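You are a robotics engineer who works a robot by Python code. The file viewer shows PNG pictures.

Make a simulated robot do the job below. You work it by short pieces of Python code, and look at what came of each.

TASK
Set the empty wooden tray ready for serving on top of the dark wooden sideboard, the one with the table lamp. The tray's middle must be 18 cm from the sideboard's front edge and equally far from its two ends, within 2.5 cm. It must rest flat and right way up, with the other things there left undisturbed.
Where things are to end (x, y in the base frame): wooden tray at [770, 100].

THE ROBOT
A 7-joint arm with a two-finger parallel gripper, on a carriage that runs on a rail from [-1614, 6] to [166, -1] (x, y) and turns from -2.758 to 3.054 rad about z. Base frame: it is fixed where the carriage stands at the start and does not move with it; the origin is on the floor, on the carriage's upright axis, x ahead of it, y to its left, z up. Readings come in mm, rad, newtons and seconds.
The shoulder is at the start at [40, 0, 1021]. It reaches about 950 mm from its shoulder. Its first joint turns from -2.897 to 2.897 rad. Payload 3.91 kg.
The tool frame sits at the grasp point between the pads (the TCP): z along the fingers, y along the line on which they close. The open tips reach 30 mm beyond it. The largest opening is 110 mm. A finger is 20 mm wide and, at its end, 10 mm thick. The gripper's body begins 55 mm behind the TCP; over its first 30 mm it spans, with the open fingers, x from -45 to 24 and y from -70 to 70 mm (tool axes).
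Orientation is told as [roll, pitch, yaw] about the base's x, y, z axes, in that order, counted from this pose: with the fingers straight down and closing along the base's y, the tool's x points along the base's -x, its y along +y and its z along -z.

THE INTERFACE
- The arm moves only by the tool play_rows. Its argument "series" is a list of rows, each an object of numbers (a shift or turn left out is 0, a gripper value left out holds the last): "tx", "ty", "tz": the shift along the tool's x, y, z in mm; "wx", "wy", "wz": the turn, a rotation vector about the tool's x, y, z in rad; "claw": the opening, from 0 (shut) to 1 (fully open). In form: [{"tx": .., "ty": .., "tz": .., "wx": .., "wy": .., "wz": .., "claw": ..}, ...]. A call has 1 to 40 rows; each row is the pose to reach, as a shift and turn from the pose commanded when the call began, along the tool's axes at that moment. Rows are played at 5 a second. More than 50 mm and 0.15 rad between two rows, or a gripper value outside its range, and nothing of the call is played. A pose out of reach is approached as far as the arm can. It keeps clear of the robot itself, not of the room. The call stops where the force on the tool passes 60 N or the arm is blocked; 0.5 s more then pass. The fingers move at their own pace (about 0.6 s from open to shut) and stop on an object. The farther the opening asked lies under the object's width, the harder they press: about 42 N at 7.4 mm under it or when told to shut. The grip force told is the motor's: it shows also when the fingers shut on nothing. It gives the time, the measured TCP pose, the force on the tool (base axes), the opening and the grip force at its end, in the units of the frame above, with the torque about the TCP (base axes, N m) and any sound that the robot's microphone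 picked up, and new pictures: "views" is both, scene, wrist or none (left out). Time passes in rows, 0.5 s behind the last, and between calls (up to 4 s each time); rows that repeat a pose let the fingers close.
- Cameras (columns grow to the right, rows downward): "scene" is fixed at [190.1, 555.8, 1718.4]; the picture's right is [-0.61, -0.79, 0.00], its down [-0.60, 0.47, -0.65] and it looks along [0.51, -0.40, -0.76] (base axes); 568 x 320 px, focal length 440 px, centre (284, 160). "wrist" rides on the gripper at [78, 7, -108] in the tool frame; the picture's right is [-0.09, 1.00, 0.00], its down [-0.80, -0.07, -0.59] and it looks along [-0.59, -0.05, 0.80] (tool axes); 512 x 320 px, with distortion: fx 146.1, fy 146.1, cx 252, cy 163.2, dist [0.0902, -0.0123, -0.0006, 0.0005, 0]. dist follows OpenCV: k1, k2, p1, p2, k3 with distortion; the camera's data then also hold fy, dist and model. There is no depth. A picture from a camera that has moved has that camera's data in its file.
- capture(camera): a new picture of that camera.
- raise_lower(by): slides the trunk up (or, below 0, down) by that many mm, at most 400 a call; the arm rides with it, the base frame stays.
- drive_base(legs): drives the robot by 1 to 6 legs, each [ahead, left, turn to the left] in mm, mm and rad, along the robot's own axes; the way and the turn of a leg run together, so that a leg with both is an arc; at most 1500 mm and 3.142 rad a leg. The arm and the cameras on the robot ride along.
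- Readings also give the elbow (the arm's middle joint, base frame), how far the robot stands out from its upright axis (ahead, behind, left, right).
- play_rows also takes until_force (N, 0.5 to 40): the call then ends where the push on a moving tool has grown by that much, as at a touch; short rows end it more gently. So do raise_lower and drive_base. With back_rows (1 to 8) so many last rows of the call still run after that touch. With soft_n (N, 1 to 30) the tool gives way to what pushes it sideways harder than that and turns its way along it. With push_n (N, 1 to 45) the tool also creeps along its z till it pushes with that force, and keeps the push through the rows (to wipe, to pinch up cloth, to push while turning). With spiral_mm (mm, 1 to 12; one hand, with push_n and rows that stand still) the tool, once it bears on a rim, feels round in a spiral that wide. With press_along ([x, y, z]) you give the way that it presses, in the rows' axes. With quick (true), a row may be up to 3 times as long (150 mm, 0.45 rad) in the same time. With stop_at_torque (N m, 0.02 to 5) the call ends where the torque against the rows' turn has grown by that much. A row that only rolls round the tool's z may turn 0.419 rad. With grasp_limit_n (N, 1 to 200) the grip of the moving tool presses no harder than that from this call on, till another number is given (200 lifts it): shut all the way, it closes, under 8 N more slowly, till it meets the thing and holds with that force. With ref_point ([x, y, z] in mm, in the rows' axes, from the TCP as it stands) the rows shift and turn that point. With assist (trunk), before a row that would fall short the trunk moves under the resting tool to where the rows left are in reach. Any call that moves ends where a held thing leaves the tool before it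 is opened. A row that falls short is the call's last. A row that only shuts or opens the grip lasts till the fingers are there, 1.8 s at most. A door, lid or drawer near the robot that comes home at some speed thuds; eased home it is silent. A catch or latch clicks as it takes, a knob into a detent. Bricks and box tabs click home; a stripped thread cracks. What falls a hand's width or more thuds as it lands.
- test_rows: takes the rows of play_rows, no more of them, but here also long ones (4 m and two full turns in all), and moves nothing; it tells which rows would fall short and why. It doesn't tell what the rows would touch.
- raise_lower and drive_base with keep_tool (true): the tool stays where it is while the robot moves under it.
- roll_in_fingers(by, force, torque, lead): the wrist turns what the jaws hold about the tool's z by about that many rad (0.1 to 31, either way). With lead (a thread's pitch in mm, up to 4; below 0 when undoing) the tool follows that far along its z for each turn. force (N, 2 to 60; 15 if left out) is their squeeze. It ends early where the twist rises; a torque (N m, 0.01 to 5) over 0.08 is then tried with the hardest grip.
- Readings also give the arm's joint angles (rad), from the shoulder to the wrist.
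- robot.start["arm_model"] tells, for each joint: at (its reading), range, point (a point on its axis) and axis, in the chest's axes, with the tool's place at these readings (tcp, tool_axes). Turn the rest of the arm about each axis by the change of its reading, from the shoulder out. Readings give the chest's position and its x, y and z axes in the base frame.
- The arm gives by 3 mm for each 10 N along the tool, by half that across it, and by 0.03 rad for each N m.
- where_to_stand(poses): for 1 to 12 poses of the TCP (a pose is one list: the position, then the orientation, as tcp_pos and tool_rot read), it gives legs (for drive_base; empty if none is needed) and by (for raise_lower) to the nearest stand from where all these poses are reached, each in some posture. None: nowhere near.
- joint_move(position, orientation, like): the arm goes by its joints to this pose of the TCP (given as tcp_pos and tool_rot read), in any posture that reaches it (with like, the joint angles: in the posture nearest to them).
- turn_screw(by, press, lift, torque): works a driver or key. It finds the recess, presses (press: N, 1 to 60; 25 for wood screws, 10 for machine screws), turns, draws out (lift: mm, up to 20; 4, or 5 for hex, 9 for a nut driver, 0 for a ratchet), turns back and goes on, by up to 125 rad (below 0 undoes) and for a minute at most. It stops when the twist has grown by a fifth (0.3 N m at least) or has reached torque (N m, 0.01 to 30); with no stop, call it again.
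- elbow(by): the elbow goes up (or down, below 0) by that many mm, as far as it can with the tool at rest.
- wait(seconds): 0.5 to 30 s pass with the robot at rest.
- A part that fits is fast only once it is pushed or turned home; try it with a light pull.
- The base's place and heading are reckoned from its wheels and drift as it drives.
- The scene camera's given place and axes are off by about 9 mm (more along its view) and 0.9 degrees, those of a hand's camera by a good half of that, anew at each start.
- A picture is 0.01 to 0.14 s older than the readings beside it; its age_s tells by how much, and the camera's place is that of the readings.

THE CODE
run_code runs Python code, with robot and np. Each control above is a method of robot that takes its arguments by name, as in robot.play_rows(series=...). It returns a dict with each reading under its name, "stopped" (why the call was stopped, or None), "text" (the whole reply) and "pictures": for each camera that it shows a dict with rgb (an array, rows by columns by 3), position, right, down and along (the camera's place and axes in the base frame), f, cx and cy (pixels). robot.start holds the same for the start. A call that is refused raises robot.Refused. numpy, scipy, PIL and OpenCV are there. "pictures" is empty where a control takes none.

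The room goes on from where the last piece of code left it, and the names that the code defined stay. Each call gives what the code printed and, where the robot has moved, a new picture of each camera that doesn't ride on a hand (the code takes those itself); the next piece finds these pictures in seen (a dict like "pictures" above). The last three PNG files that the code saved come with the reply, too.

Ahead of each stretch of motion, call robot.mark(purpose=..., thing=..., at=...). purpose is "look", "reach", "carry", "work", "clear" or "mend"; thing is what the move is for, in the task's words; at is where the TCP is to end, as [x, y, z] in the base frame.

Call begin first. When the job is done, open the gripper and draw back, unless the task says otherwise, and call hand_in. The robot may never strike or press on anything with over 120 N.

Request:
begin()

```text
The code runs in /workdir/runs/start0.
time: 0.0
tcp_pos: [411.2, -210.5, 1075.5]
tool_rot: [-0.001, -0.001, 0.0]
force: [-0.2, -0.4, 0.4]
torque: [-0.03, 0.0, 0.01]
grip_width: 109.8
gripper_force: 0.0
joint angles: [0.344, 0.119, -0.192, 1.876, 0.024, 1.148, -0.543]
elbow: [115.6, -34.6, 1392.4]
trunk travel left (down, up): [-466.0, 124.0]
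robot x, y, heading: [-1.2, 0.7, 0.007]
stands out: [464.0, 1825.0, 241.0, 281.0]
chest position: [-0.4, 0.2, 1021.2]
chest axes: [[1.0, 0.0, 0.0], [0.0, 1.0, 0.0], [0.0, 0.0, 1.0]]
at 0 s; pictures: scene
```

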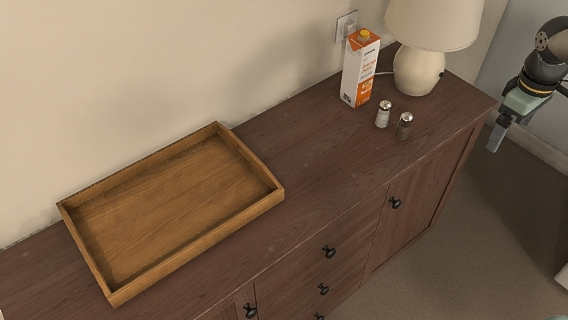

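```python
from PIL import Image
import cv2
s=robot.start
for k,v in s.items():
    if k!='pictures': print(k,v)
for c,p in s['pictures'].items():
    print(c,{k:v for k,v in p.items() if k!='rgb'})
r=robot.capture(camera='wrist')
print(r['text'])
w0=r['pictures']['wrist']
print({k:v for k,v in w0.items() if k!='rgb'})
sc0=s['pictures']['scene']
def save(p,name,sc=3,box=None):
    im=Image.fromarray(np.asarray(p['rgb']).astype(np.uint8))
    if box: im=im.crop(box)
    im=im.resize((int(im.width*sc),int(im.height*sc)),Image.LANCZOS); im.save(name)
save(sc0,'sc0.png'); save(w0,'w0.png')
```

```text
stopped None
text time: 0.0
tcp_pos: [411.2, -210.5, 1075.5]
tool_rot: [-0.001, -0.001, 0.0]
force: [-0.2, -0.4, 0.4]
torque: [-0.03, 0.0, 0.01]
grip_width: 109.8
gripper_force: 0.0
joint angles: [0.344, 0.119, -0.192, 1.876, 0.024, 1.148, -0.543]
elbow: [115.6, -34.6, 1392.4]
trunk travel left (down, up): [-466.0, 124.0]
robot x, y, heading: [-1.2, 0.7, 0.007]
stands out: [464.0, 1825.0, 241.0, 281.0]
chest position: [-0.4, 0.2, 1021.2]
chest axes: [[1.0, 0.0, 0.0], [0.0, 1.0, 0.0], [0.0, 0.0, 1.0]]
time 0.0
tcp_pos [411.2, -210.5, 1075.5]
tool_rot [-0.001, -0.001, 0.0]
force [-0.2, -0.4, 0.4]
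torque [-0.03, 0.0, 0.01]
grip_width 109.8
gripper_force 0.0
joint angles [0.344, 0.119, -0.192, 1.876, 0.024, 1.148, -0.543]
elbow [115.6, -34.6, 1392.4]
trunk travel left (down, up) [-466.0, 124.0]
robot x, y, heading [-1.2, 0.7, 0.007]
stands out [464.0, 1825.0, 241.0, 281.0]
chest position [-0.4, 0.2, 1021.2]
chest axes [[1.0, 0.0, 0.0], [0.0, 1.0, 0.0], [0.0, 0.0, 1.0]]
arm_model {'at': [0.34331, 0.11833, -0.19129, 1.87623, 0.02461, 1.1493, -0.5435], 'range': [[-2.86234, 2.86234], [-1.46608, 2.05949], [-2.56563, 2.56563], [0.03491, 2.56563], [-2.86234, 2.86234], [-2.00713, 2.00713], [-3.00197, 3.00197]], 'point': [[40.0, 0.0, -160.0], [40.0, 0.0, 0.0], [52.7, -4.5, 113.2], [114.5, -34.3, 373.0], [218.2, -95.8, 360.3], [409.4, -211.3, 260.1], [409.4, -211.3, 190.1]], 'axis': [[0.0, 0.0, -1.0], [0.3366, 0.9416, 0.0], [0.1112, -0.0398, 0.993], [0.5083, 0.8609, -0.0225], [0.781, -0.4718, -0.4092], [0.5171, 0.8559, 0.0], [-0.0001, 0.0001, -1.0]], 'slides': [False, False, False, False, False, False, False], 'tcp': [409.4, -211.3, 55.1], 'tool_axes': [[-1.0, -0.0001, 0.0001], [-0.0001, 1.0, 0.0001], [-0.0001, 0.0001, -1.0]]}
scene {'position': array([ 190.1,  555.8, 1718.4]), 'right': array([-0.6148, -0.7887,  0.    ]), 'down': array([-0.6017,  0.4691, -0.6464]), 'along': array([ 0.5098, -0.3974, -0.763 ]), 'f': 439.6, 'cx': 284.0, 'cy': 160.0, 'age_s': 0.077}
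wrist {'position': array([ 332.5, -204.1, 1184. ]), 'right': array([8.800e-02, 9.961e-01, 3.000e-04]), 'down': array([ 0.8015, -0.0709,  0.5938]), 'along': array([ 0.5915, -0.0521, -0.8046]), 'f': 146.1, 'cx': 252.0, 'cy': 163.2, 'fy': 146.1, 'dist': array([ 0.0902, -0.0123, -0.0006,  0.0005,  0.    ]), 'model': 'radial', 'age_s': 0.095}
taken
{'position': array([ 332.5, -204.1, 1184. ]), 'right': array([8.800e-02, 9.961e-01, 3.000e-04]), 'down': array([ 0.8015, -0.0709,  0.5938]), 'along': array([ 0.5915, -0.0521, -0.8046]), 'f': 146.1, 'cx': 252.0, 'cy': 163.2, 'fy': 146.1, 'dist': array([ 0.0902, -0.0123, -0.0006,  0.0005,  0.    ]), 'model': 'radial', 'age_s': 0.095}
at 0 s; pictures: sc0.png, w0.png
```

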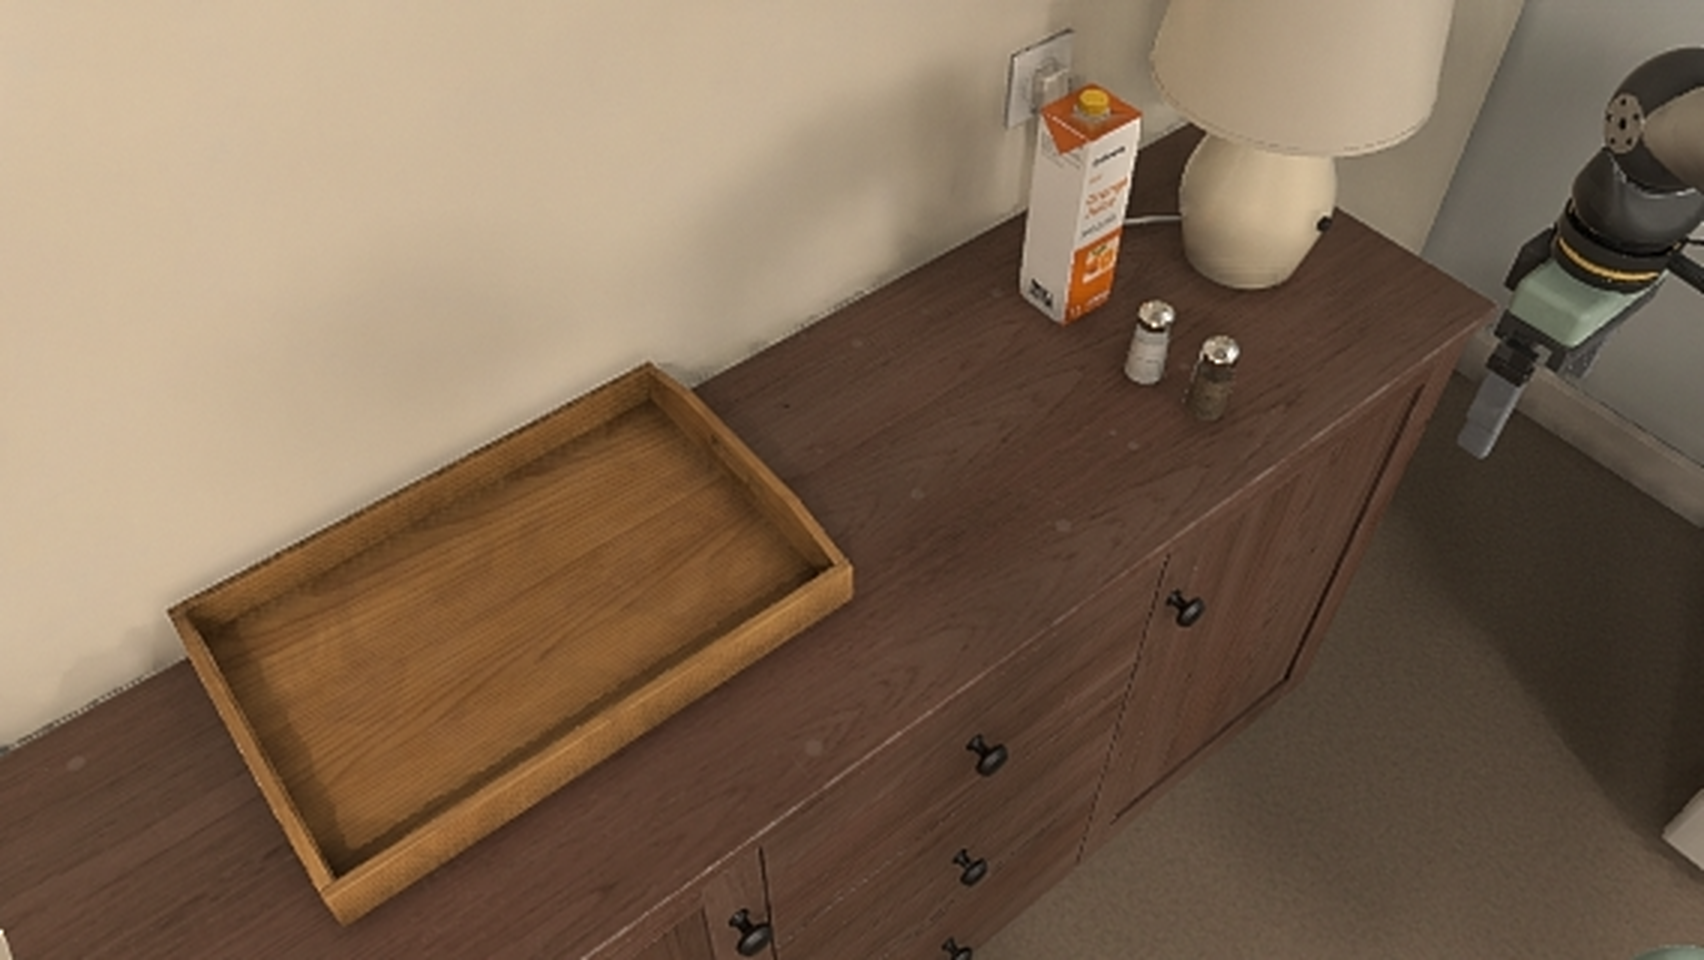

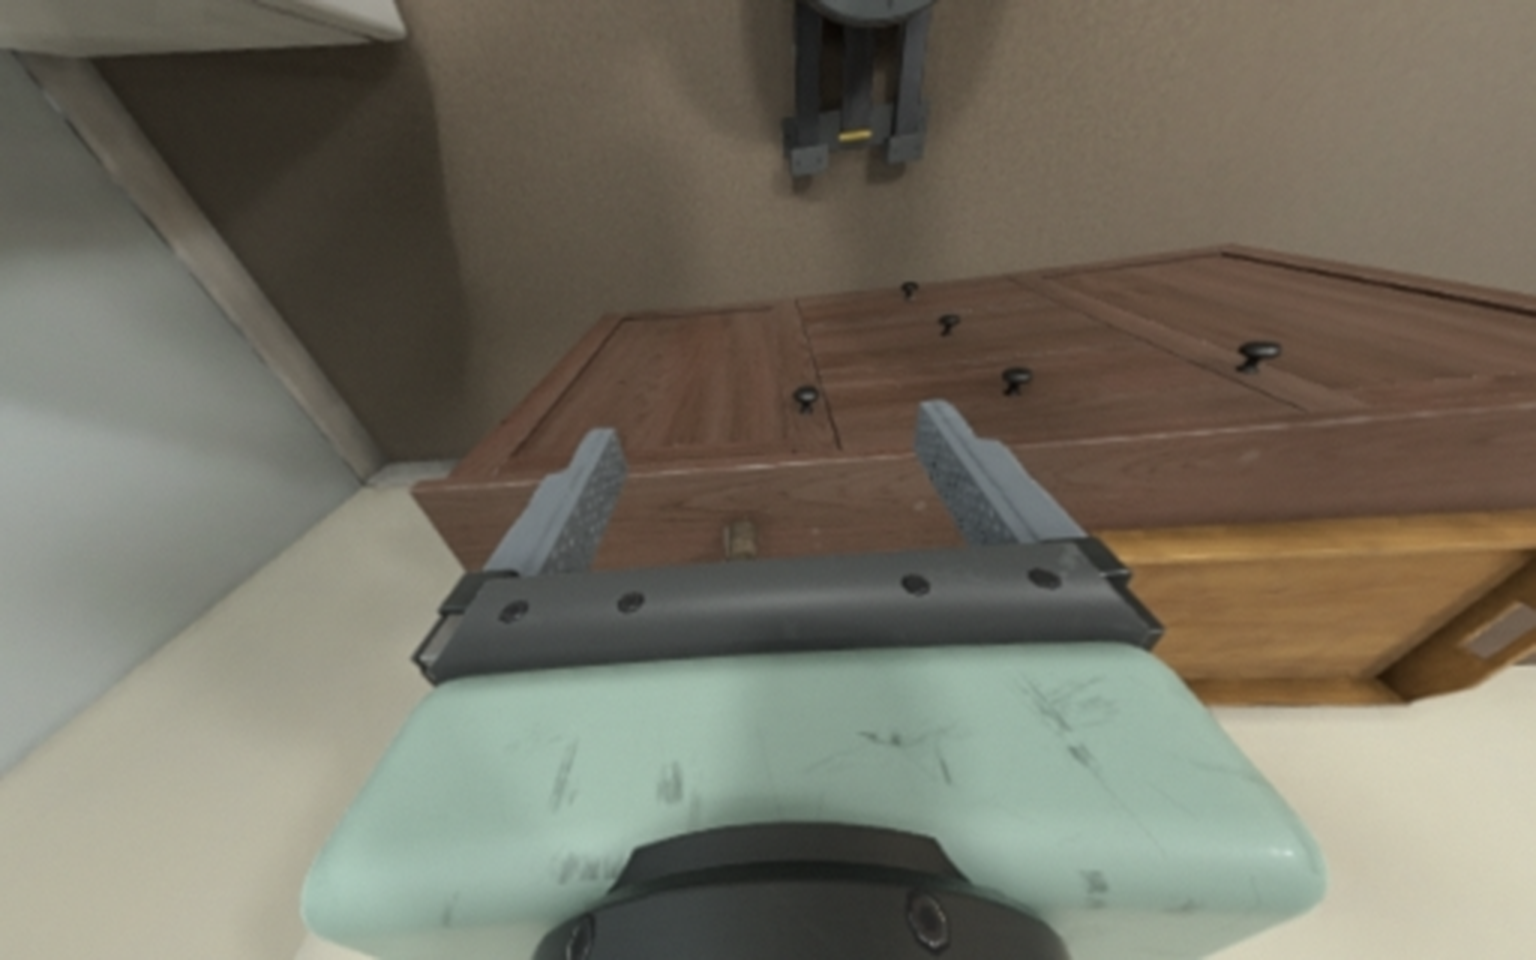

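```python
def ray(p,u,v):
    if 'dist' in p and p['dist'] is not None:
        K=np.array([[p['f'],0,p['cx']],[0,p.get('fy',p['f']),p['cy']],[0,0,1]])
        xy=cv2.undistortPointsIter(np.array([[[u,v]]],float),K,np.array(p['dist']),None,None,(3,100,1e-9))[0,0]
    else: xy=[(u-p['cx'])/p['f'],(v-p['cy'])/p['f']]
    d=np.array(p['along'])+xy[0]*np.array(p['right'])+xy[1]*np.array(p['down'])
    return np.array(p['position'],float),d/np.linalg.norm(d)
def proj(p,X):
    d=np.array(X,float)-p['position']
    c=np.array([d@p['right'],d@p['down'],d@p['along']])
    x,y=c[0]/c[2],c[1]/c[2]
    if 'dist' in p:
        k1,k2,p1,p2,k3=p['dist']; r2=x*x+y*y; g=1+k1*r2+k2*r2*r2
        x,y=x*g+2*p1*x*y+p2*(r2+2*x*x), y*g+p1*(r2+2*y*y)+2*p2*x*y
    return np.array([p['cx']+p['f']*x,p['cy']+p['f']*y])
def onz(p,u,v,z):
    o,d=ray(p,u,v); return o+d*(z-o[2])/d[2]
def tri(*rs):
    A=np.zeros((3,3));b=np.zeros(3)
    for o,d in rs:
        M=np.eye(3)-np.outer(d,d);A+=M;b+=M@o
    X=np.linalg.solve(A,b)
    return X.round(1),[round(float(np.linalg.norm(np.cross(X-o,d))),1) for o,d in rs]
def c3(u,v,s=3): return (u/s-0.5+0.5/s,v/s-0.5+0.5/s)
for n,a,b in [('corner',(1495,303),(412,487)),('k1',(1187,610),(806,397)),('k2',(988,757),(1017,377)),('k3',(750,936),(1259,352)),('k4',(971,868),(949,321)),('pepper base',(1207,412),(739,524)),('trayBL top',(169,611),(1412,702)),('floor corner',(1295,688),(605,314))]:
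    print(n,tri(ray(sc0,*c3(*a)),ray(w0,*c3(*b))))
for z in (780,800,820,850):
    print(z)
    for n,a in [('corner',(1495,303)),('front',(590,957)),('front2',(1168,541)),('back',(0,756)),('back2',(1020,214)),('back right',(1193,124)),('trayFLbot',(346,924)),('trayFRbot',(853,596))]:
        print('  ',n,onz(sc0,*c3(*a),z).round())
save(sc0,'a.png',6,(40,105,300,320))
save(w0,'b.png',7,(340,120,512,260))
```

```text
corner (array([ 585.5, -593.1,  795.3]), [3.7, 3.7])
k1 (array([ 577.3, -161.1,  646.2]), [3.9, 3.9])
k2 (array([578.5, 100. , 643.2]), [4.0, 4.0])
k3 (array([580.5, 364. , 635.5]), [5.5, 5.5])
k4 (array([578.2,  98.9, 402. ]), [3.5, 3.5])
pepper base (array([ 672.2, -255.5,  785.5]), [0.7, 0.7])
trayBL top (array([1031.1,  618.5,  816.9]), [1.6, 1.6])
floor corner (array([ 611.7, -619.3,   -8.2]), [3.5, 3.5])
780
   corner [ 595. -617.  780.]
   front [581. 489. 780.]
   front2 [ 588. -113.  780.]
   back [1007.  776.  780.]
   back2 [1012. -323.  780.]
   back right [1011. -606.  780.]
   trayFLbot [711. 616. 780.]
   trayFRbot [714. 148. 780.]
800
   corner [ 587. -592.  800.]
   front [573. 491. 800.]
   front2 [579. -98. 800.]
   back [990. 771. 800.]
   back2 [ 995. -305.  800.]
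   back right [ 993. -581.  800.]
   trayFLbot [700. 615. 800.]
   trayFRbot [703. 156. 800.]
820
   corner [ 578. -567.  820.]
   front [565. 492. 820.]
   front2 [571. -84. 820.]
   back [973. 766. 820.]
   back2 [ 977. -286.  820.]
   back right [ 976. -556.  820.]
   trayFLbot [689. 614. 820.]
   trayFRbot [692. 165. 820.]
850
   corner [ 565. -530.  850.]
   front [552. 494. 850.]
   front2 [558. -63. 850.]
   back [946. 759. 850.]
   back2 [ 951. -258.  850.]
   back right [ 949. -519.  850.]
   trayFLbot [672. 612. 850.]
   trayFRbot [675. 178. 850.]
at 0 s; pictures: a.png, b.png
```

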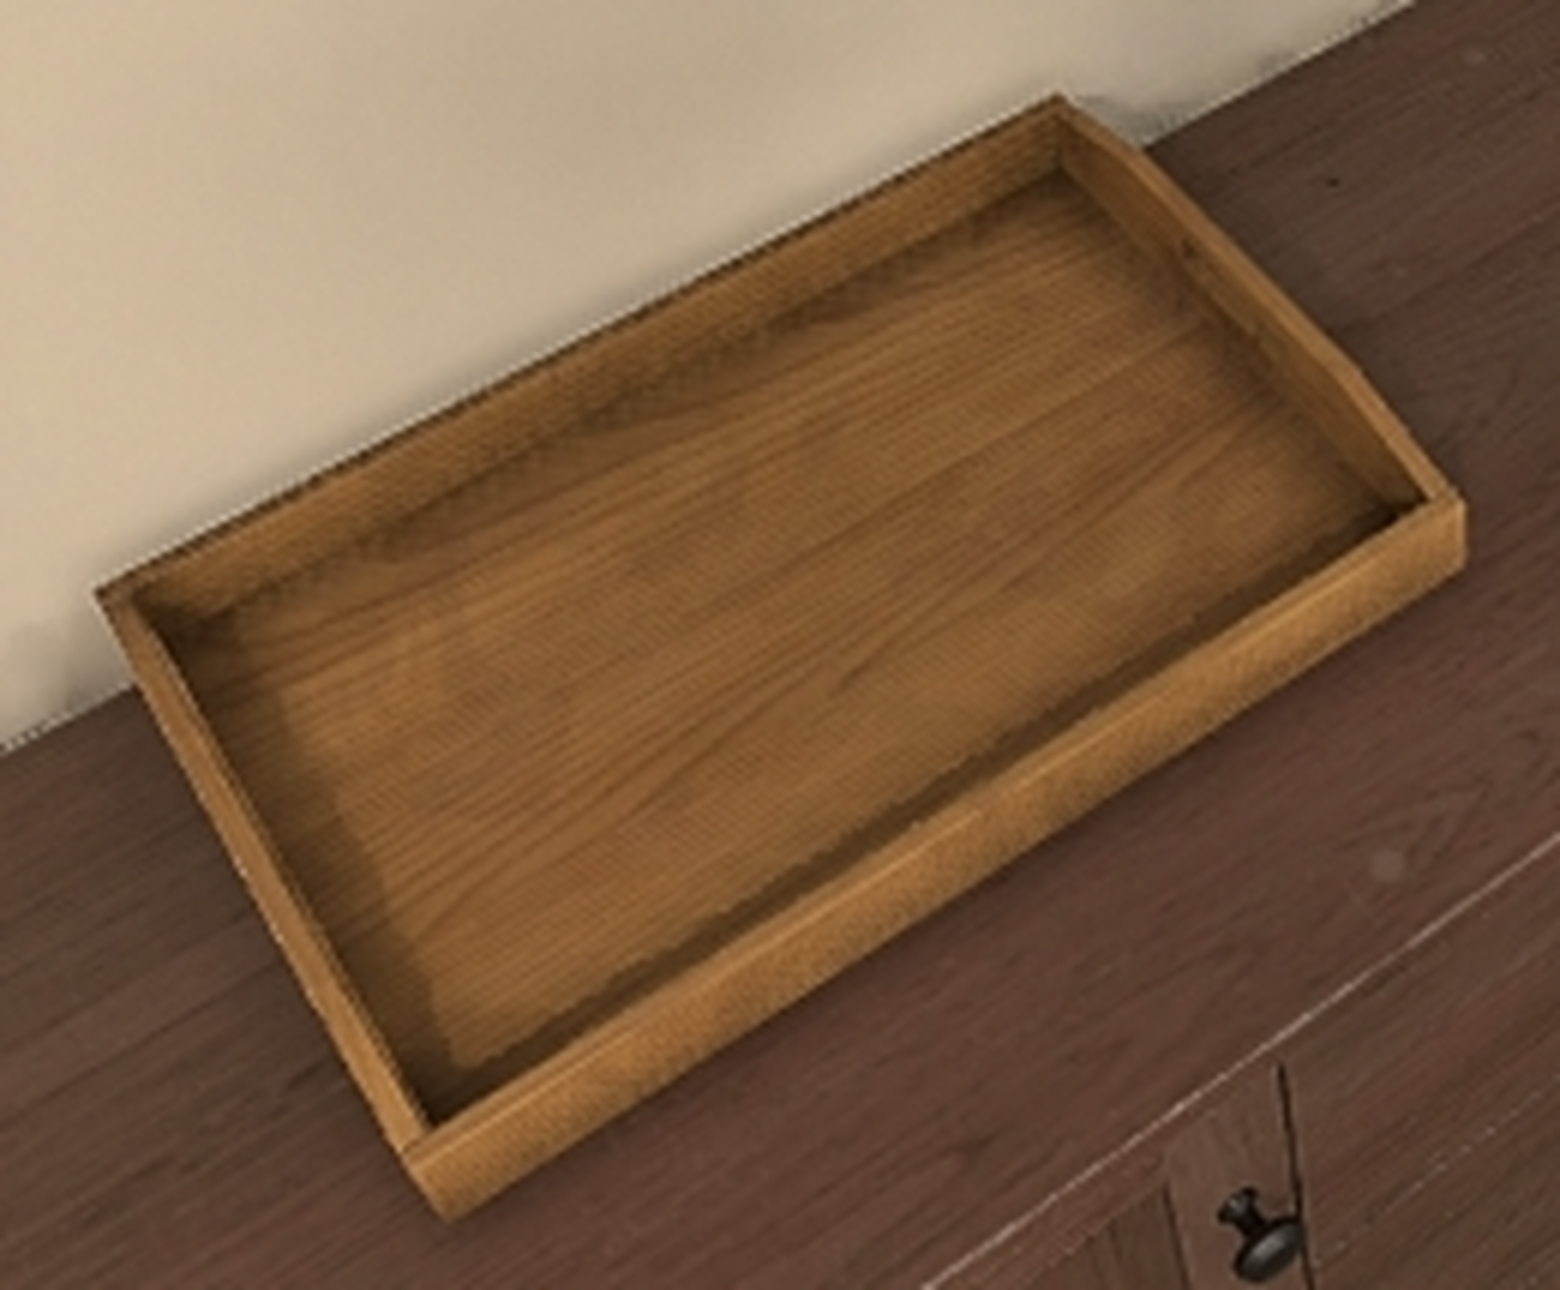

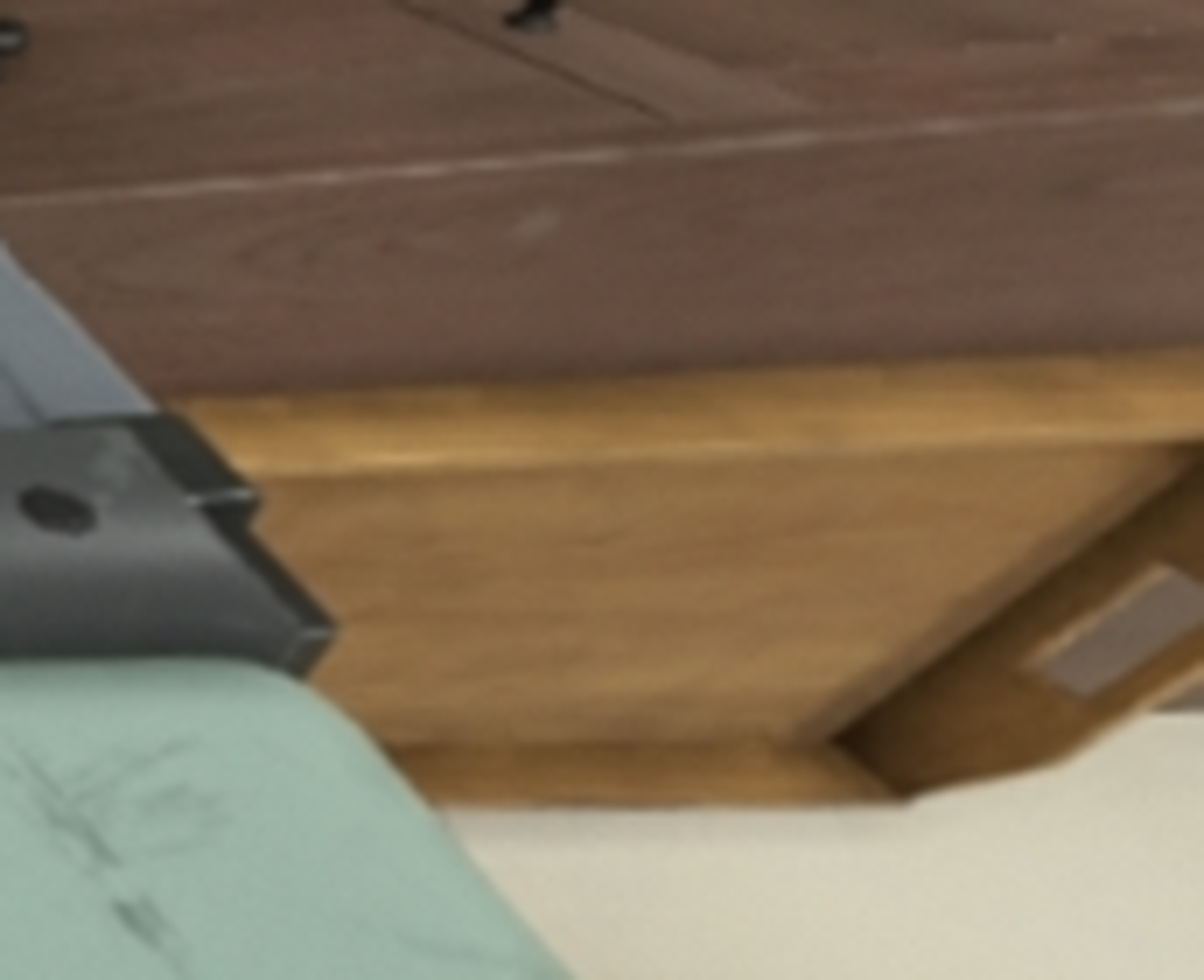

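```python
from scipy.optimize import least_squares
from scipy.spatial.transform import Rotation as Rot
def ca(u,v): 
    a=c3(u,v,6); return (a[0]+40,a[1]+105)
top={'BL':ca(95,597),'BR':ca(1060,93),'FR':ca(1463,497),'FL':ca(408,1168)}
bot={'FL':ca(450,1222),'FR':ca(1465,565)}
sg={'BL':(1,1),'BR':(1,-1),'FR':(-1,-1),'FL':(-1,1)}
for Z in (780,790,800):
    def res(q):
        cx,cy,th,W,L,H,fl=q; out=[]
        R=np.array([[np.cos(th),-np.sin(th)],[np.sin(th),np.cos(th)]])
        for k,uv in top.items():
            xy=R@np.array([sg[k][0]*W/2,sg[k][1]*L/2])+[cx,cy]; out+=list(proj(sc0,[*xy,Z+H])-uv)
        for k,uv in bot.items():
            xy=R@np.array([sg[k][0]*(W/2-fl),sg[k][1]*(L/2-fl)])+[cx,cy]; out+=list(proj(sc0,[*xy,Z])-uv)
        return out
    f=least_squares(res,[850,385,0,310,460,45,5]); print(Z,f.x.round(3),np.abs(f.fun).max())
for n,a in [('salt',(1143,372)),('pepper',(1206,408)),('carton c',(1064,323)),('carton l',(1020,292)),('carton r',(1108,301)),('lamp',(1245,255))]:
    print(n,onz(sc0,*c3(*a),790).round())
for n,a in [('shade l',(1153,70)),('shade f',(1340,155)),('shade r',(1432,110))]:
    print(n,onz(sc0,*c3(*a),1000).round())
print(proj(sc0,[411,-210+60,1045])*3)
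print(robot.where_to_stand(poses=[[700,385,830,0,0,1.5708],[700,385,930,0,0,1.5708],[615,100,830,0,0,1.5708],[615,100,950,0,0,1.5708]]))
```

```text
780 [ 8.66427e+02  3.84905e+02  9.00000e-03  3.07976e+02  4.68054e+02
  4.81360e+01 -4.49000e-01] 0.4528285742351841
790 [ 8.59220e+02  3.86726e+02  9.00000e-03  3.04694e+02  4.63067e+02
  4.76230e+01 -4.44000e-01] 0.45282916707989784
800 [ 8.52013e+02  3.88547e+02  9.00000e-03  3.01412e+02  4.58079e+02
  4.71100e+01 -4.39000e-01] 0.45282903206253877
salt [ 745. -242.  790.]
pepper [ 673. -254.  790.]
carton c [ 845. -229.  790.]
carton l [ 908. -226.  790.]
carton r [ 841. -289.  790.]
lamp [ 802. -458.  790.]
shade l [ 903. -369. 1000.]
shade f [ 704. -402. 1000.]
shade r [ 696. -527. 1000.]
[1463.99839823  438.23520037]
{'stopped': None, 'text': 'legs: [[170.0, -0.7, 0.0]]\nby: 0.0', 'legs': [[170.0, -0.7, 0.0]], 'by': 0.0, 'pictures': {}}
at 0 s; pictures: scene
```

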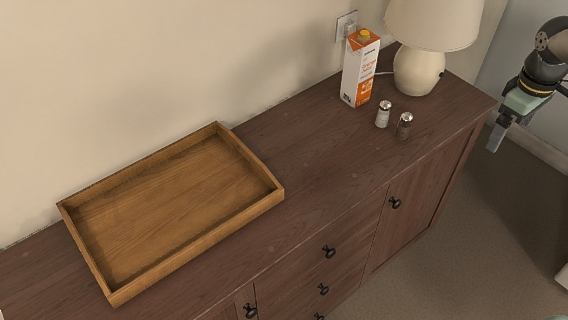

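```python
R0=np.diag([-1.,1,-1])
def Rtool(rpy): return Rot.from_euler('xyz',rpy).as_matrix()@R0
def rows_from(p0,rpy0,poses):
    Ra=Rtool(rpy0); out=[]
    for p,rpy,cl in poses:
        t=Ra.T@(np.array(p,float)-p0); w=Rot.from_matrix(Ra.T@Rtool(rpy)).as_rotvec()
        d=dict(tx=t[0],ty=t[1],tz=t[2],wx=w[0],wy=w[1],wz=w[2])
        if cl is not None: d['claw']=cl
        out.append({k:float(v) for k,v in d.items()})
    return out
def ease(n): 
    t=np.arange(1,n+1)/n; return t*t*(3-2*t)
robot.mark(purpose='reach',thing='wooden tray',at=[712,387,835])
r=robot.drive_base(legs=[[160,0,0]]); print(r['text'])
p0=np.array(r['tcp_pos']);q0=np.array(r['tool_rot'])
p1=np.array([712,387,915.]);q1=np.array([0,0,np.pi/2+0.005])
pc=np.array([680,330,1040.])
poses=[((1-s)**2*p0+2*s*(1-s)*pc+s*s*p1,q0+(q1-q0)*s,1-0.5*s) for s in ease(32)]
rows=rows_from(p0,q0,poses)
print(max(np.linalg.norm(poses[i+1][0]-poses[i][0]) for i in range(31)))
print(robot.test_rows(series=rows)['text'])
print(robot.test_rows(series=rows+rows_from(p0,q0,[([720,387,825],q1,None),([700,387,880],q1,None),([620,100,880],q1,None),([620,100,825],q1,None),([600,100,960],q1,None)]))['text'])
```

```text
time: 1.6
tcp_pos: [571.0, -212.1, 1075.7]
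tool_rot: [-0.001, -0.001, 0.002]
force: [0.6, 0.2, -0.2]
torque: [-0.01, 0.02, -0.01]
grip_width: 109.8
gripper_force: 0.1
joint angles: [0.344, 0.119, -0.192, 1.876, 0.024, 1.15, -0.543]
elbow: [272.6, -33.4, 1393.9]
trunk travel left (down, up): [-466.0, 124.0]
robot x, y, heading: [160.3, 0.4, 0.0]
stands out: [464.0, 1986.0, 241.0, 281.0]
chest position: [160.5, -1.1, 1020.3]
chest axes: [[1.0, 0.0014, -0.0001], [-0.0014, 1.0, 0.0001], [0.0001, -0.0001, 1.0]]
35.7800211825486
every row is in reach
every row is in reach
at 2 s; pictures: scene
```

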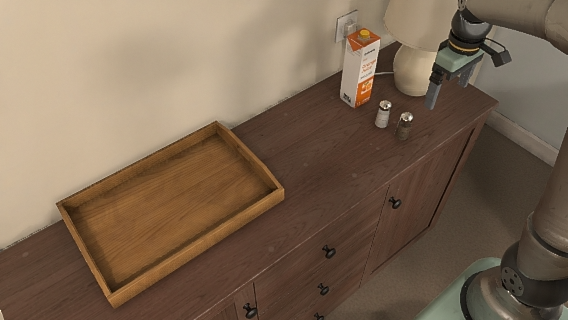

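```python
sc1=seen['scene']
w1=robot.capture(camera='wrist')['pictures']['wrist']
robot.mark(purpose='reach',thing='wooden tray',at=[712,387,915])
r=robot.play_rows(series=rows,views='both'); print(r['text'])
w2=r['pictures']['wrist']; sc2=r['pictures']['scene']; r2=r
save(w1,'w1.png');save(w2,'w2.png');save(sc2,'sc2.png')
```

```text
time: 8.2
tcp_pos: [711.0, 388.2, 916.4]
tool_rot: [0.0, -0.005, 1.575]
force: [0.5, 0.1, 1.0]
torque: [-0.01, 0.01, 0.02]
grip_width: 54.0
gripper_force: 0.1
joint angles: [-0.428, 0.852, 0.394, 1.23, -0.323, 1.117, -0.733]
elbow: [475.1, 143.1, 1244.2]
joints allow a turn about the tool's z of: [4.363, -2.618]
trunk travel left (down, up): [-466.0, 124.0]
robot x, y, heading: [159.3, 0.7, -0.002]
stands out: [607.0, 1986.0, 443.0, 209.0]
chest position: [161.0, -1.0, 1020.3]
chest axes: [[1.0, 0.0014, 0.0], [-0.0014, 1.0, 0.0], [0.0, 0.0, 1.0]]
at 8 s; pictures: scene, w1.png, w2.png, sc2.png
```

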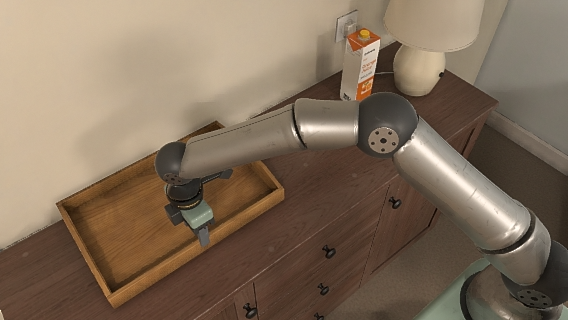

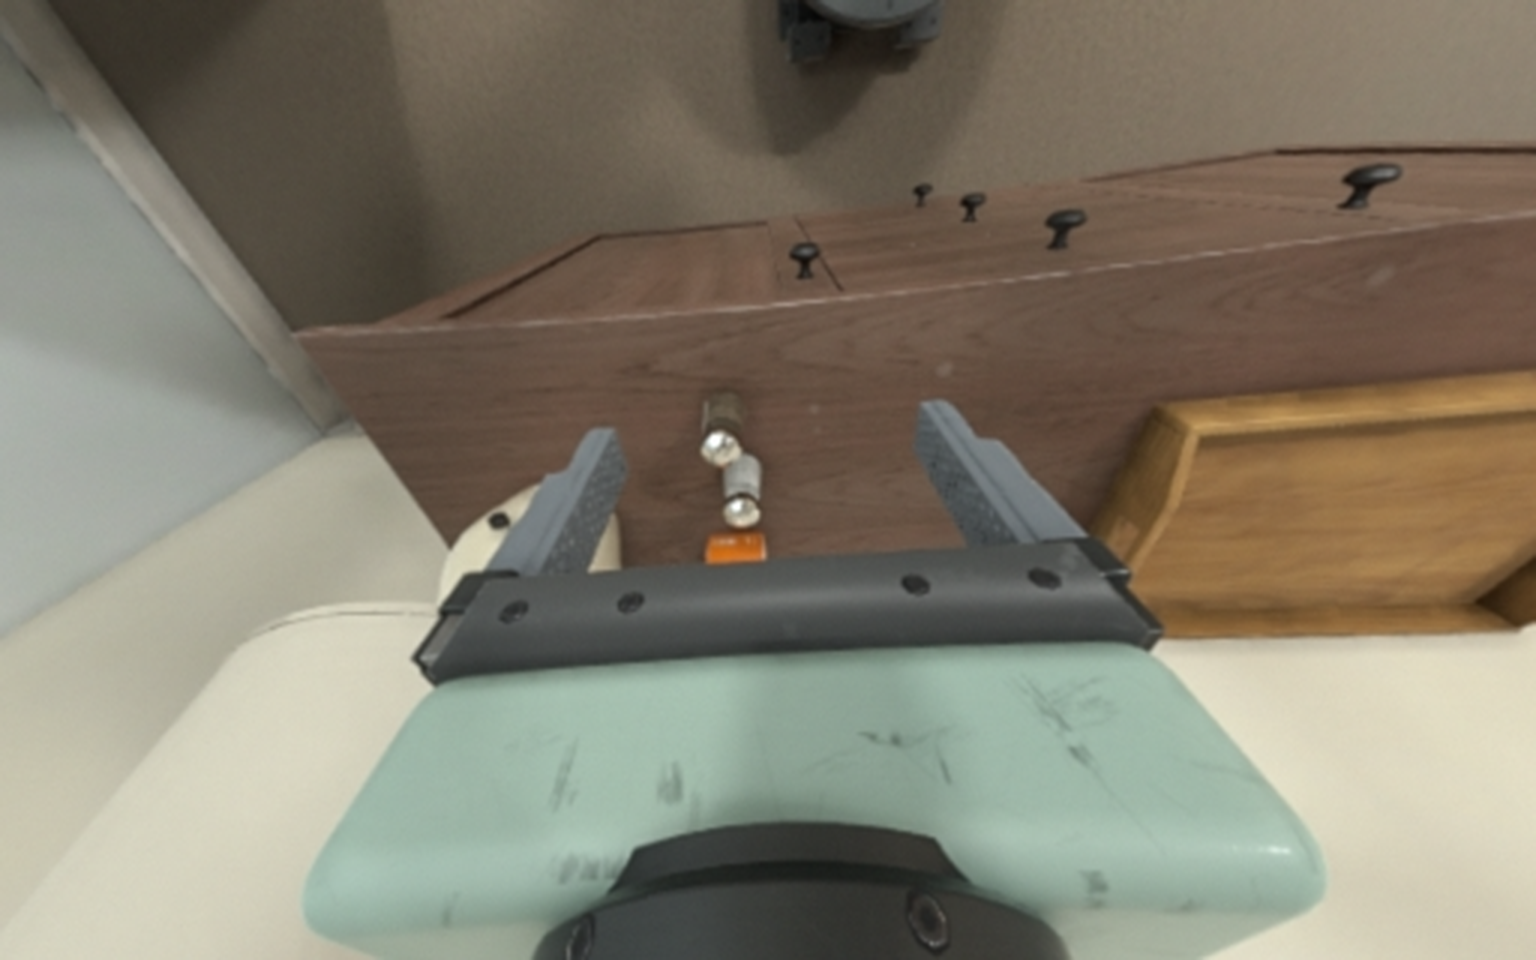

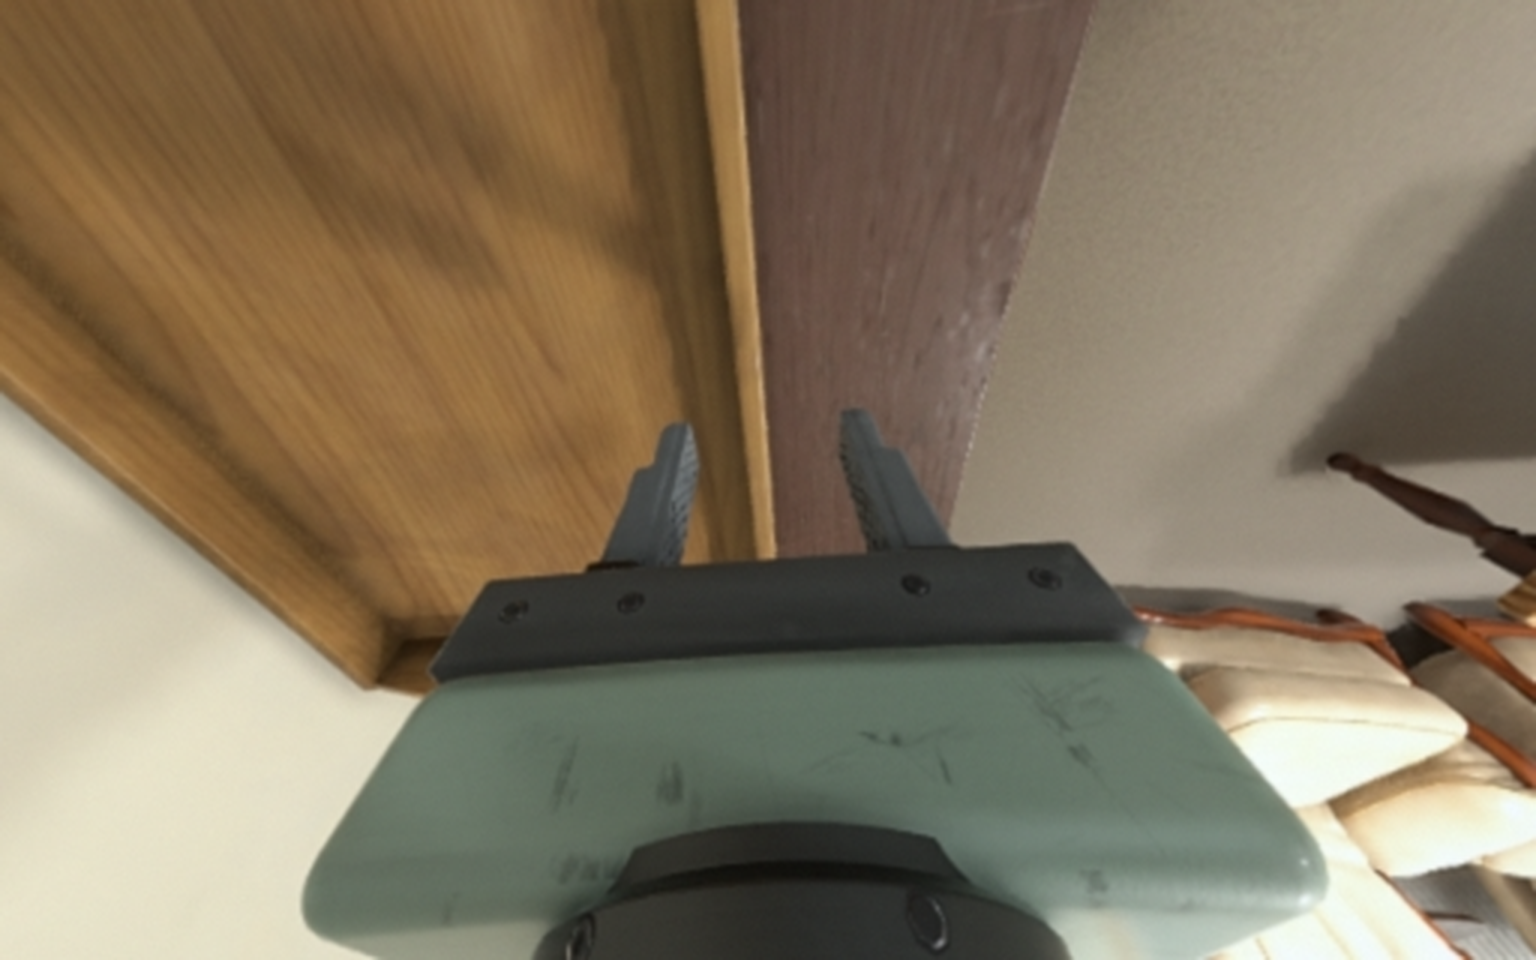

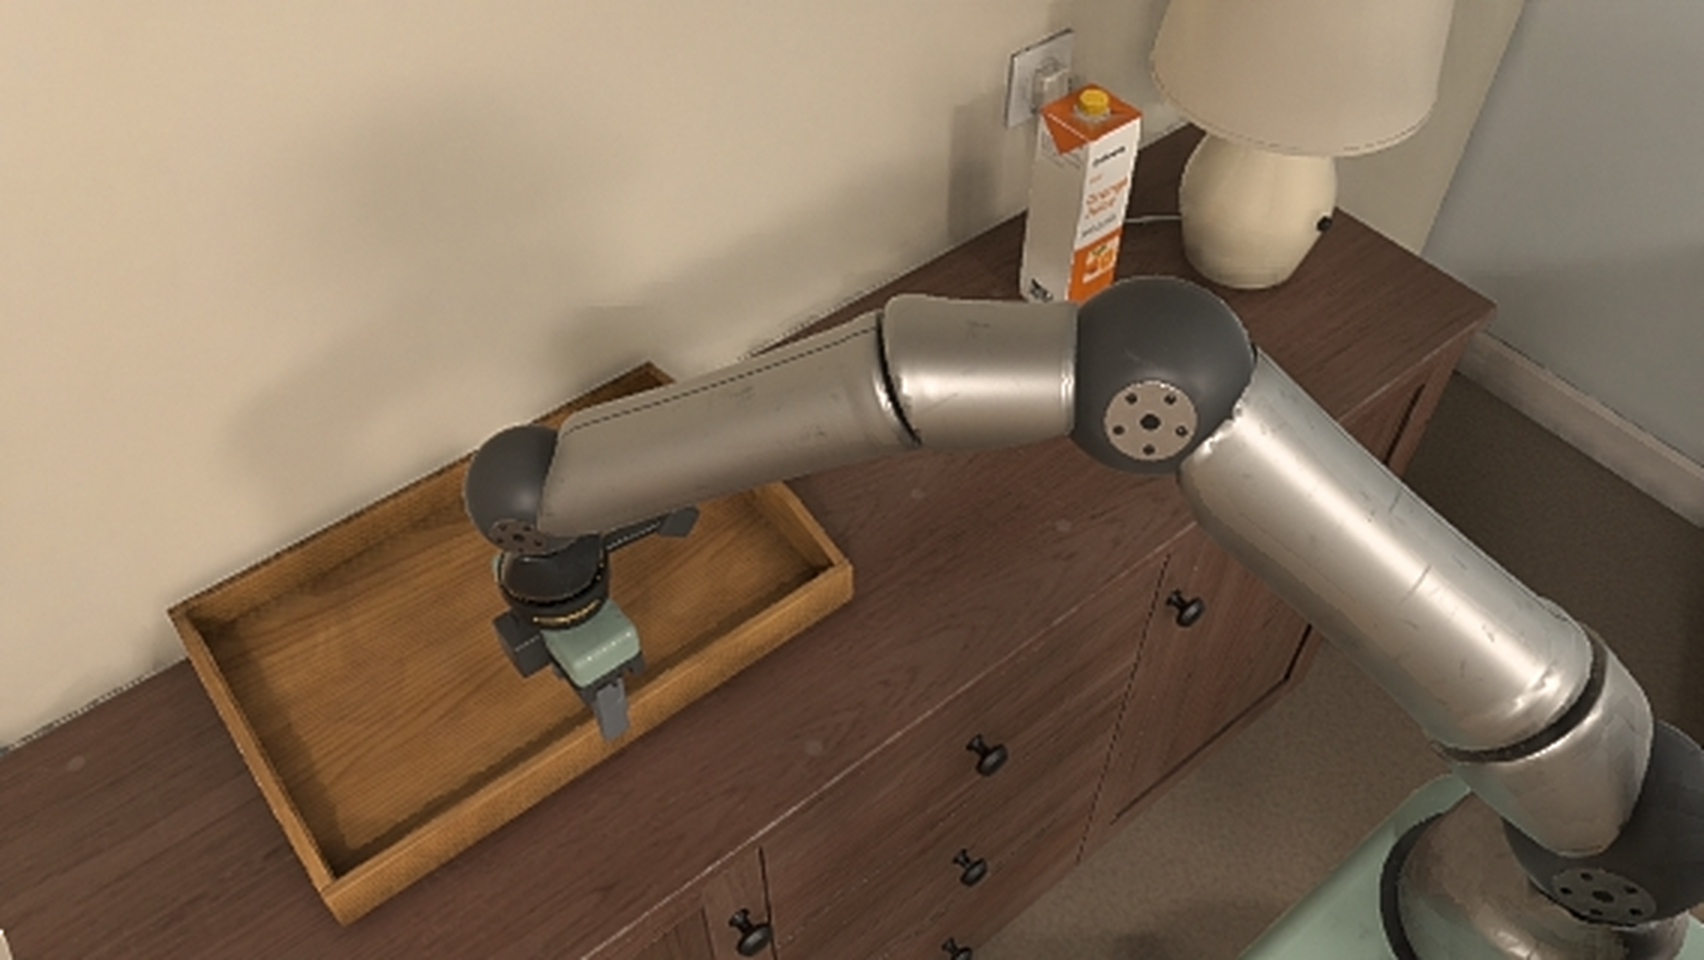

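```python
def adj(p,e):
    q=dict(p); A=np.array([p['right'],p['down'],p['along']]).T
    q['position']=p['position']+A@e[:3]; B=A@Rot.from_rotvec(e[3:6]).as_matrix()
    q['right'],q['down'],q['along']=B.T; return q
free={'k1':[('s',1188,611),(0,806,397),(1,804,251)],'k2':[('s',990,759),(0,1017,377),(1,1066,221)],'k3':[('s',753,939),(0,1259,352),(1,1372,177)],'k4':[('s',972,870),(0,949,321),(1,973,201)]}
flat={'corner':[('s',1495,303),(0,412,487),(1,293,335)],'s1':[('s',1063,526),(0,890,505),(1,944,370)],'s2':[('s',814,747),(0,1249,457),(1,1381,275)],'s3':[('s',1133,446),(1,814,409)]}
def linres(p,A,B,uv):
    o,d=ray(p,*uv); n=np.cross(A-o,B-o); n/=np.linalg.norm(n); return (n@d)*p['f']
def traypt(t,sx,sy,z,inset=0):
    cx,cy,th,W,L=t[:5]; R=np.array([[np.cos(th),-np.sin(th)],[np.sin(th),np.cos(th)]])
    return np.array([*(R@np.array([sx*(W/2-inset),sy*(L/2-inset)])+[cx,cy]),z])
def resB(x):
    es,ew=x[:6],x[6:12]; Z=x[12]; t=x[13:18]; H=x[18]; T=x[19]; sl=x[20]
    C={'s':adj(sc0,es),0:adj(w0,ew),1:adj(w1,ew),2:adj(w2,ew)}
    out=list(es/np.array([6,6,10,.01,.01,.01]))+list(ew/np.array([3,3,5,.006,.006,.006]))
    i=21; sig=0.6
    for k,ob in free.items():
        X=x[i:i+3];i+=3
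        for c,u,v in ob: out+=list((proj(C[c],X)-c3(u,v))/sig)
    for k,ob in flat.items():
        X=np.array([*x[i:i+2],Z]);i+=2
        if k=='corner': K=X
        for c,u,v in ob: out+=list((proj(C[c],X)-c3(u,v))/sig)
    for k,uv in top.items(): out+=list((proj(C['s'],traypt(t,*sg[k],Z+H))-uv)/sig)
    for k,uv in bot.items(): out+=list((proj(C['s'],traypt(t,*sg[k],Z))-uv)/sig)
    for c,k,z,u,v in [(1,'FR',Z,1156,406),(1,'FR',Z+H,1189,430),(0,'BL',Z+H,1412,702),(1,'BL',Z+H,1520,630),(2,'BL',Z+H,367,689)]:
        out+=list((proj(C[c],traypt(t,*sg[k],z))-c3(u,v))/1.5)
    for c,sx,ins,u,v in [(2,-1,0,737,2),(2,-1,0,775,555),(2,-1,T,696,2),(2,-1,T,757,555),(2,1,0,2,393)]:
        out.append(linres(C[c],traypt(t,sx,1,Z+H,ins),traypt(t,sx,-1,Z+H,ins),c3(u,v))/sig)
    for c,u,v in [(2,1096,2),(2,950,530),('s',590,957),('s',1168,541),(1,842,299),(1,1500,218),(0,840,459),(0,1500,403)]:
        out.append(linres(C[c],K,K+np.array([-sl*1000,1000,0]),c3(u,v))/sig)
    P0=np.array(s0['tcp_pos']);Ra=Rtool(s0['tool_rot']);P2=np.array(r2['tcp_pos']);Rb=Rtool(r2['tool_rot'])
    for c,X,u,v in [(0,P0+Ra@[10,-55,30],613,429),(0,P0+Ra@[10,55,30],921,403),(2,P2+Rb@[10,-27,30],688,423),(2,P2+Rb@[10,27,30],843,410),('s',P0+Ra@[0,65,30],1472,453),('s',P2+Rb@[0,37,30],615,737)]:
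        out+=list((proj(C[c],X)-c3(u,v))/1.2)
    return np.array(out)
s0=robot.start
x0=np.r_[np.zeros(12),790,859,387,0.009,305,463,48,10,0,577,-161,646,578,100,643,580,364,636,578,99,402,586,-593,650,-50,620,330,680,-160]
f=least_squares(resB,x0,x_scale='jac'); xb=f.x
sd=np.sqrt(np.diag(np.linalg.inv(f.jac.T@f.jac)))
np.set_printoptions(suppress=True,linewidth=150)
print(xb[:12].round(3));print(xb[12:21].round(3));print(sd[12:21].round(3));print(xb[21:].round(1));print(f.fun.round(1))
```

```text
[ 3.163 -4.319 17.374  0.005  0.001  0.005 -4.39  -1.736 -5.154 -0.01   0.01  -0.006]
[792.995 863.828 374.024   0.004 303.008 457.471  49.073  10.235   0.006]
[1.987 1.49  2.084 0.003 2.314 2.098 1.413 0.852 0.002]
[ 578.4 -162.7  654.9  578.    96.   655.4  577.1  355.   651.4  579.3   94.9  418.9  593.7 -601.9  660.5  -57.2  619.9  256.9  688.9 -167.7]
[ 0.5 -0.7  1.7  0.5  0.1  0.5 -1.5 -0.6 -1.  -1.7  1.6 -1.   0.  -0.3 -0.6 -0.9  0.7  0.4 -0.3 -0.2 -1.   0.1  0.6 -0.3 -0.3 -0.1 -1.3 -0.1  0.8
 -0.1 -0.1  0.  -0.7  0.3  0.5 -0.2  0.   1.4 -2.3  1.8  1.4 -0.5  2.4 -2.3 10.6  0.6 -5.6 -0.  -0.7  1.1 -1.4 -1.   0.   0.3 -0.9 -0.  -0.7 -0.7
 -0.6 -0.7  0.7  0.   0.3  0.4  0.5  0.4  0.6  1.1 -0.1  0.8 -1.1 -0.6  1.1 -0.3 -0.5  1.1  0.6  0.7  0.1 -0.2  1.3  0.4  0.  -0.1 -0.9  1.   0.3
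 -0.7 -0.3  0.4  0.3 -0.7 -1.5 -0.3 -0.6  0.3  0.3  0.5 -0.5 -0.5  0.1 -1.4 -0.8 -0.2 -1.3]
at 8 s; pictures: none, as the robot has not moved
```

```python
flat['s1']=[('s',1063,526),(1,944,370)]
f=least_squares(resB,xb,x_scale='jac',loss='soft_l1',f_scale=1.5); xb=f.x
sd=np.sqrt(np.diag(np.linalg.inv(f.jac.T@f.jac)))
print(xb[:12].round(3));print(xb[12:21].round(3));print(sd[12:21].round(3));print(xb[21:].round(1));print(f.fun.round(1))
print('wall mid',traypt(xb[13:18],-1,0,xb[12]+xb[18],0)+[xb[19]/2,0,0])
W2=adj(w2,xb[6:12]); S=adj(sc0,xb[:6])
for z in (797,802,807):
    print(z,proj(S,traypt(xb[13:18],1,-1,z,10)),ca(1062,170),proj(W2,traypt(xb[13:18],1,1,z,10))*3+1)
```

```text
[-1.282 -5.462 20.478  0.003  0.005  0.007 -4.652 -0.971 -6.062 -0.005  0.009  0.   ]
[795.684 863.411 372.694  -0.    301.712 455.502  47.164  10.022   0.001]
[2.258 1.771 2.338 0.003 2.658 2.445 1.632 1.018 0.003]
[ 576.6 -161.9  655.1  577.3   96.7  656.8  577.4  355.1  654.2  577.5   95.9  422.1  589.3 -598.7  658.5  -49.1  620.1  256.4  686.4 -166.7]
[-0.2 -0.9  2.   0.3  0.5  0.7 -1.6 -0.3 -1.2 -0.9  1.5  0.   0.3 -0.1 -0.4 -0.7  0.6  0.6 -0.2 -0.  -0.6  0.2  0.3 -0.2 -0.2 -0.1 -0.8 -0.1  0.5
 -0.2  0.2  0.3 -0.4  0.6  0.3 -0.   0.6  1.1 -1.9  2.7  1.2 -0.3 -0.3 -0.5 -0.  -0.6 -0.3  0.3 -0.6 -0.7  0.   0.2 -0.3 -0.6 -0.  -0.7 -0.6 -0.7
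  0.7  0.   0.4  0.6  0.8  0.5  0.4  0.7 -0.1  0.3 -0.6 -0.7  1.3 -0.6 -0.2  0.9  0.7  0.3 -0.1  0.2  1.7  0.5  0.1 -0.1 -0.8  0.8  0.5 -0.9 -0.3
  0.5  0.4 -1.2 -1.5  0.2 -0.2  0.1  0.1  0.8 -0.2 -0.4  0.1 -1.  -1.2 -0.1 -0.8]
wall mid [717.56559746 372.71336799 842.84804106]
797 [217.51258063 135.07308844] (216.58333333333334, 132.91666666666666) [415.47645347 625.60780935]
802 [217.30900047 133.85841145] (216.58333333333334, 132.91666666666666) [411.32897523 631.06999925]
807 [217.10417984 132.63633308] (216.58333333333334, 132.91666666666666) [407.07277678 636.67028688]
at 8 s; pictures: none, as the robot has not moved
```

```python
pc0=np.array(r2['tcp_pos']); qc0=np.array(r2['tool_rot'])
pg=np.array([717.5,374,840.]); qg=np.array([0,0,np.pi/2+0.001])
robot.mark(purpose='reach',thing='wooden tray',at=pg.tolist())
poses=[]
for s in ease(7):
    a=min(1,s*1.6); p=pc0+(pg-pc0)*np.array([a,a,s])
    poses.append((p,qc0+(qg-qc0)*a,0.5-0.15*s))
poses+=[(pg,qg,0.0)]
r=robot.play_rows(series=rows_from(pc0,qc0,poses),views='both'); print(r['text'])
r3=r; w3=r['pictures']['wrist']; sc3=r['pictures']['scene']; save(w3,'w3.png'); save(sc3,'sc3.png')
```

```text
time: 10.4
tcp_pos: [718.4, 372.4, 839.7]
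tool_rot: [0.001, 0.008, 1.572]
force: [-1.9, -0.8, 0.4]
torque: [0.03, -0.05, -0.16]
grip_width: 10.7
gripper_force: 41.7
joint angles: [-0.421, 0.942, 0.36, 1.279, -0.354, 0.986, -0.73]
elbow: [495.6, 143.4, 1215.8]
joints allow a turn about the tool's z of: [4.363, -2.618]
trunk travel left (down, up): [-466.0, 124.0]
robot x, y, heading: [159.3, 0.7, -0.002]
stands out: [615.0, 1986.0, 432.0, 209.0]
chest position: [160.9, -1.1, 1020.3]
chest axes: [[1.0, 0.0014, 0.0001], [-0.0014, 1.0, 0.0], [-0.0001, 0.0, 1.0]]
at 10 s; pictures: scene, w3.png, sc3.png
```

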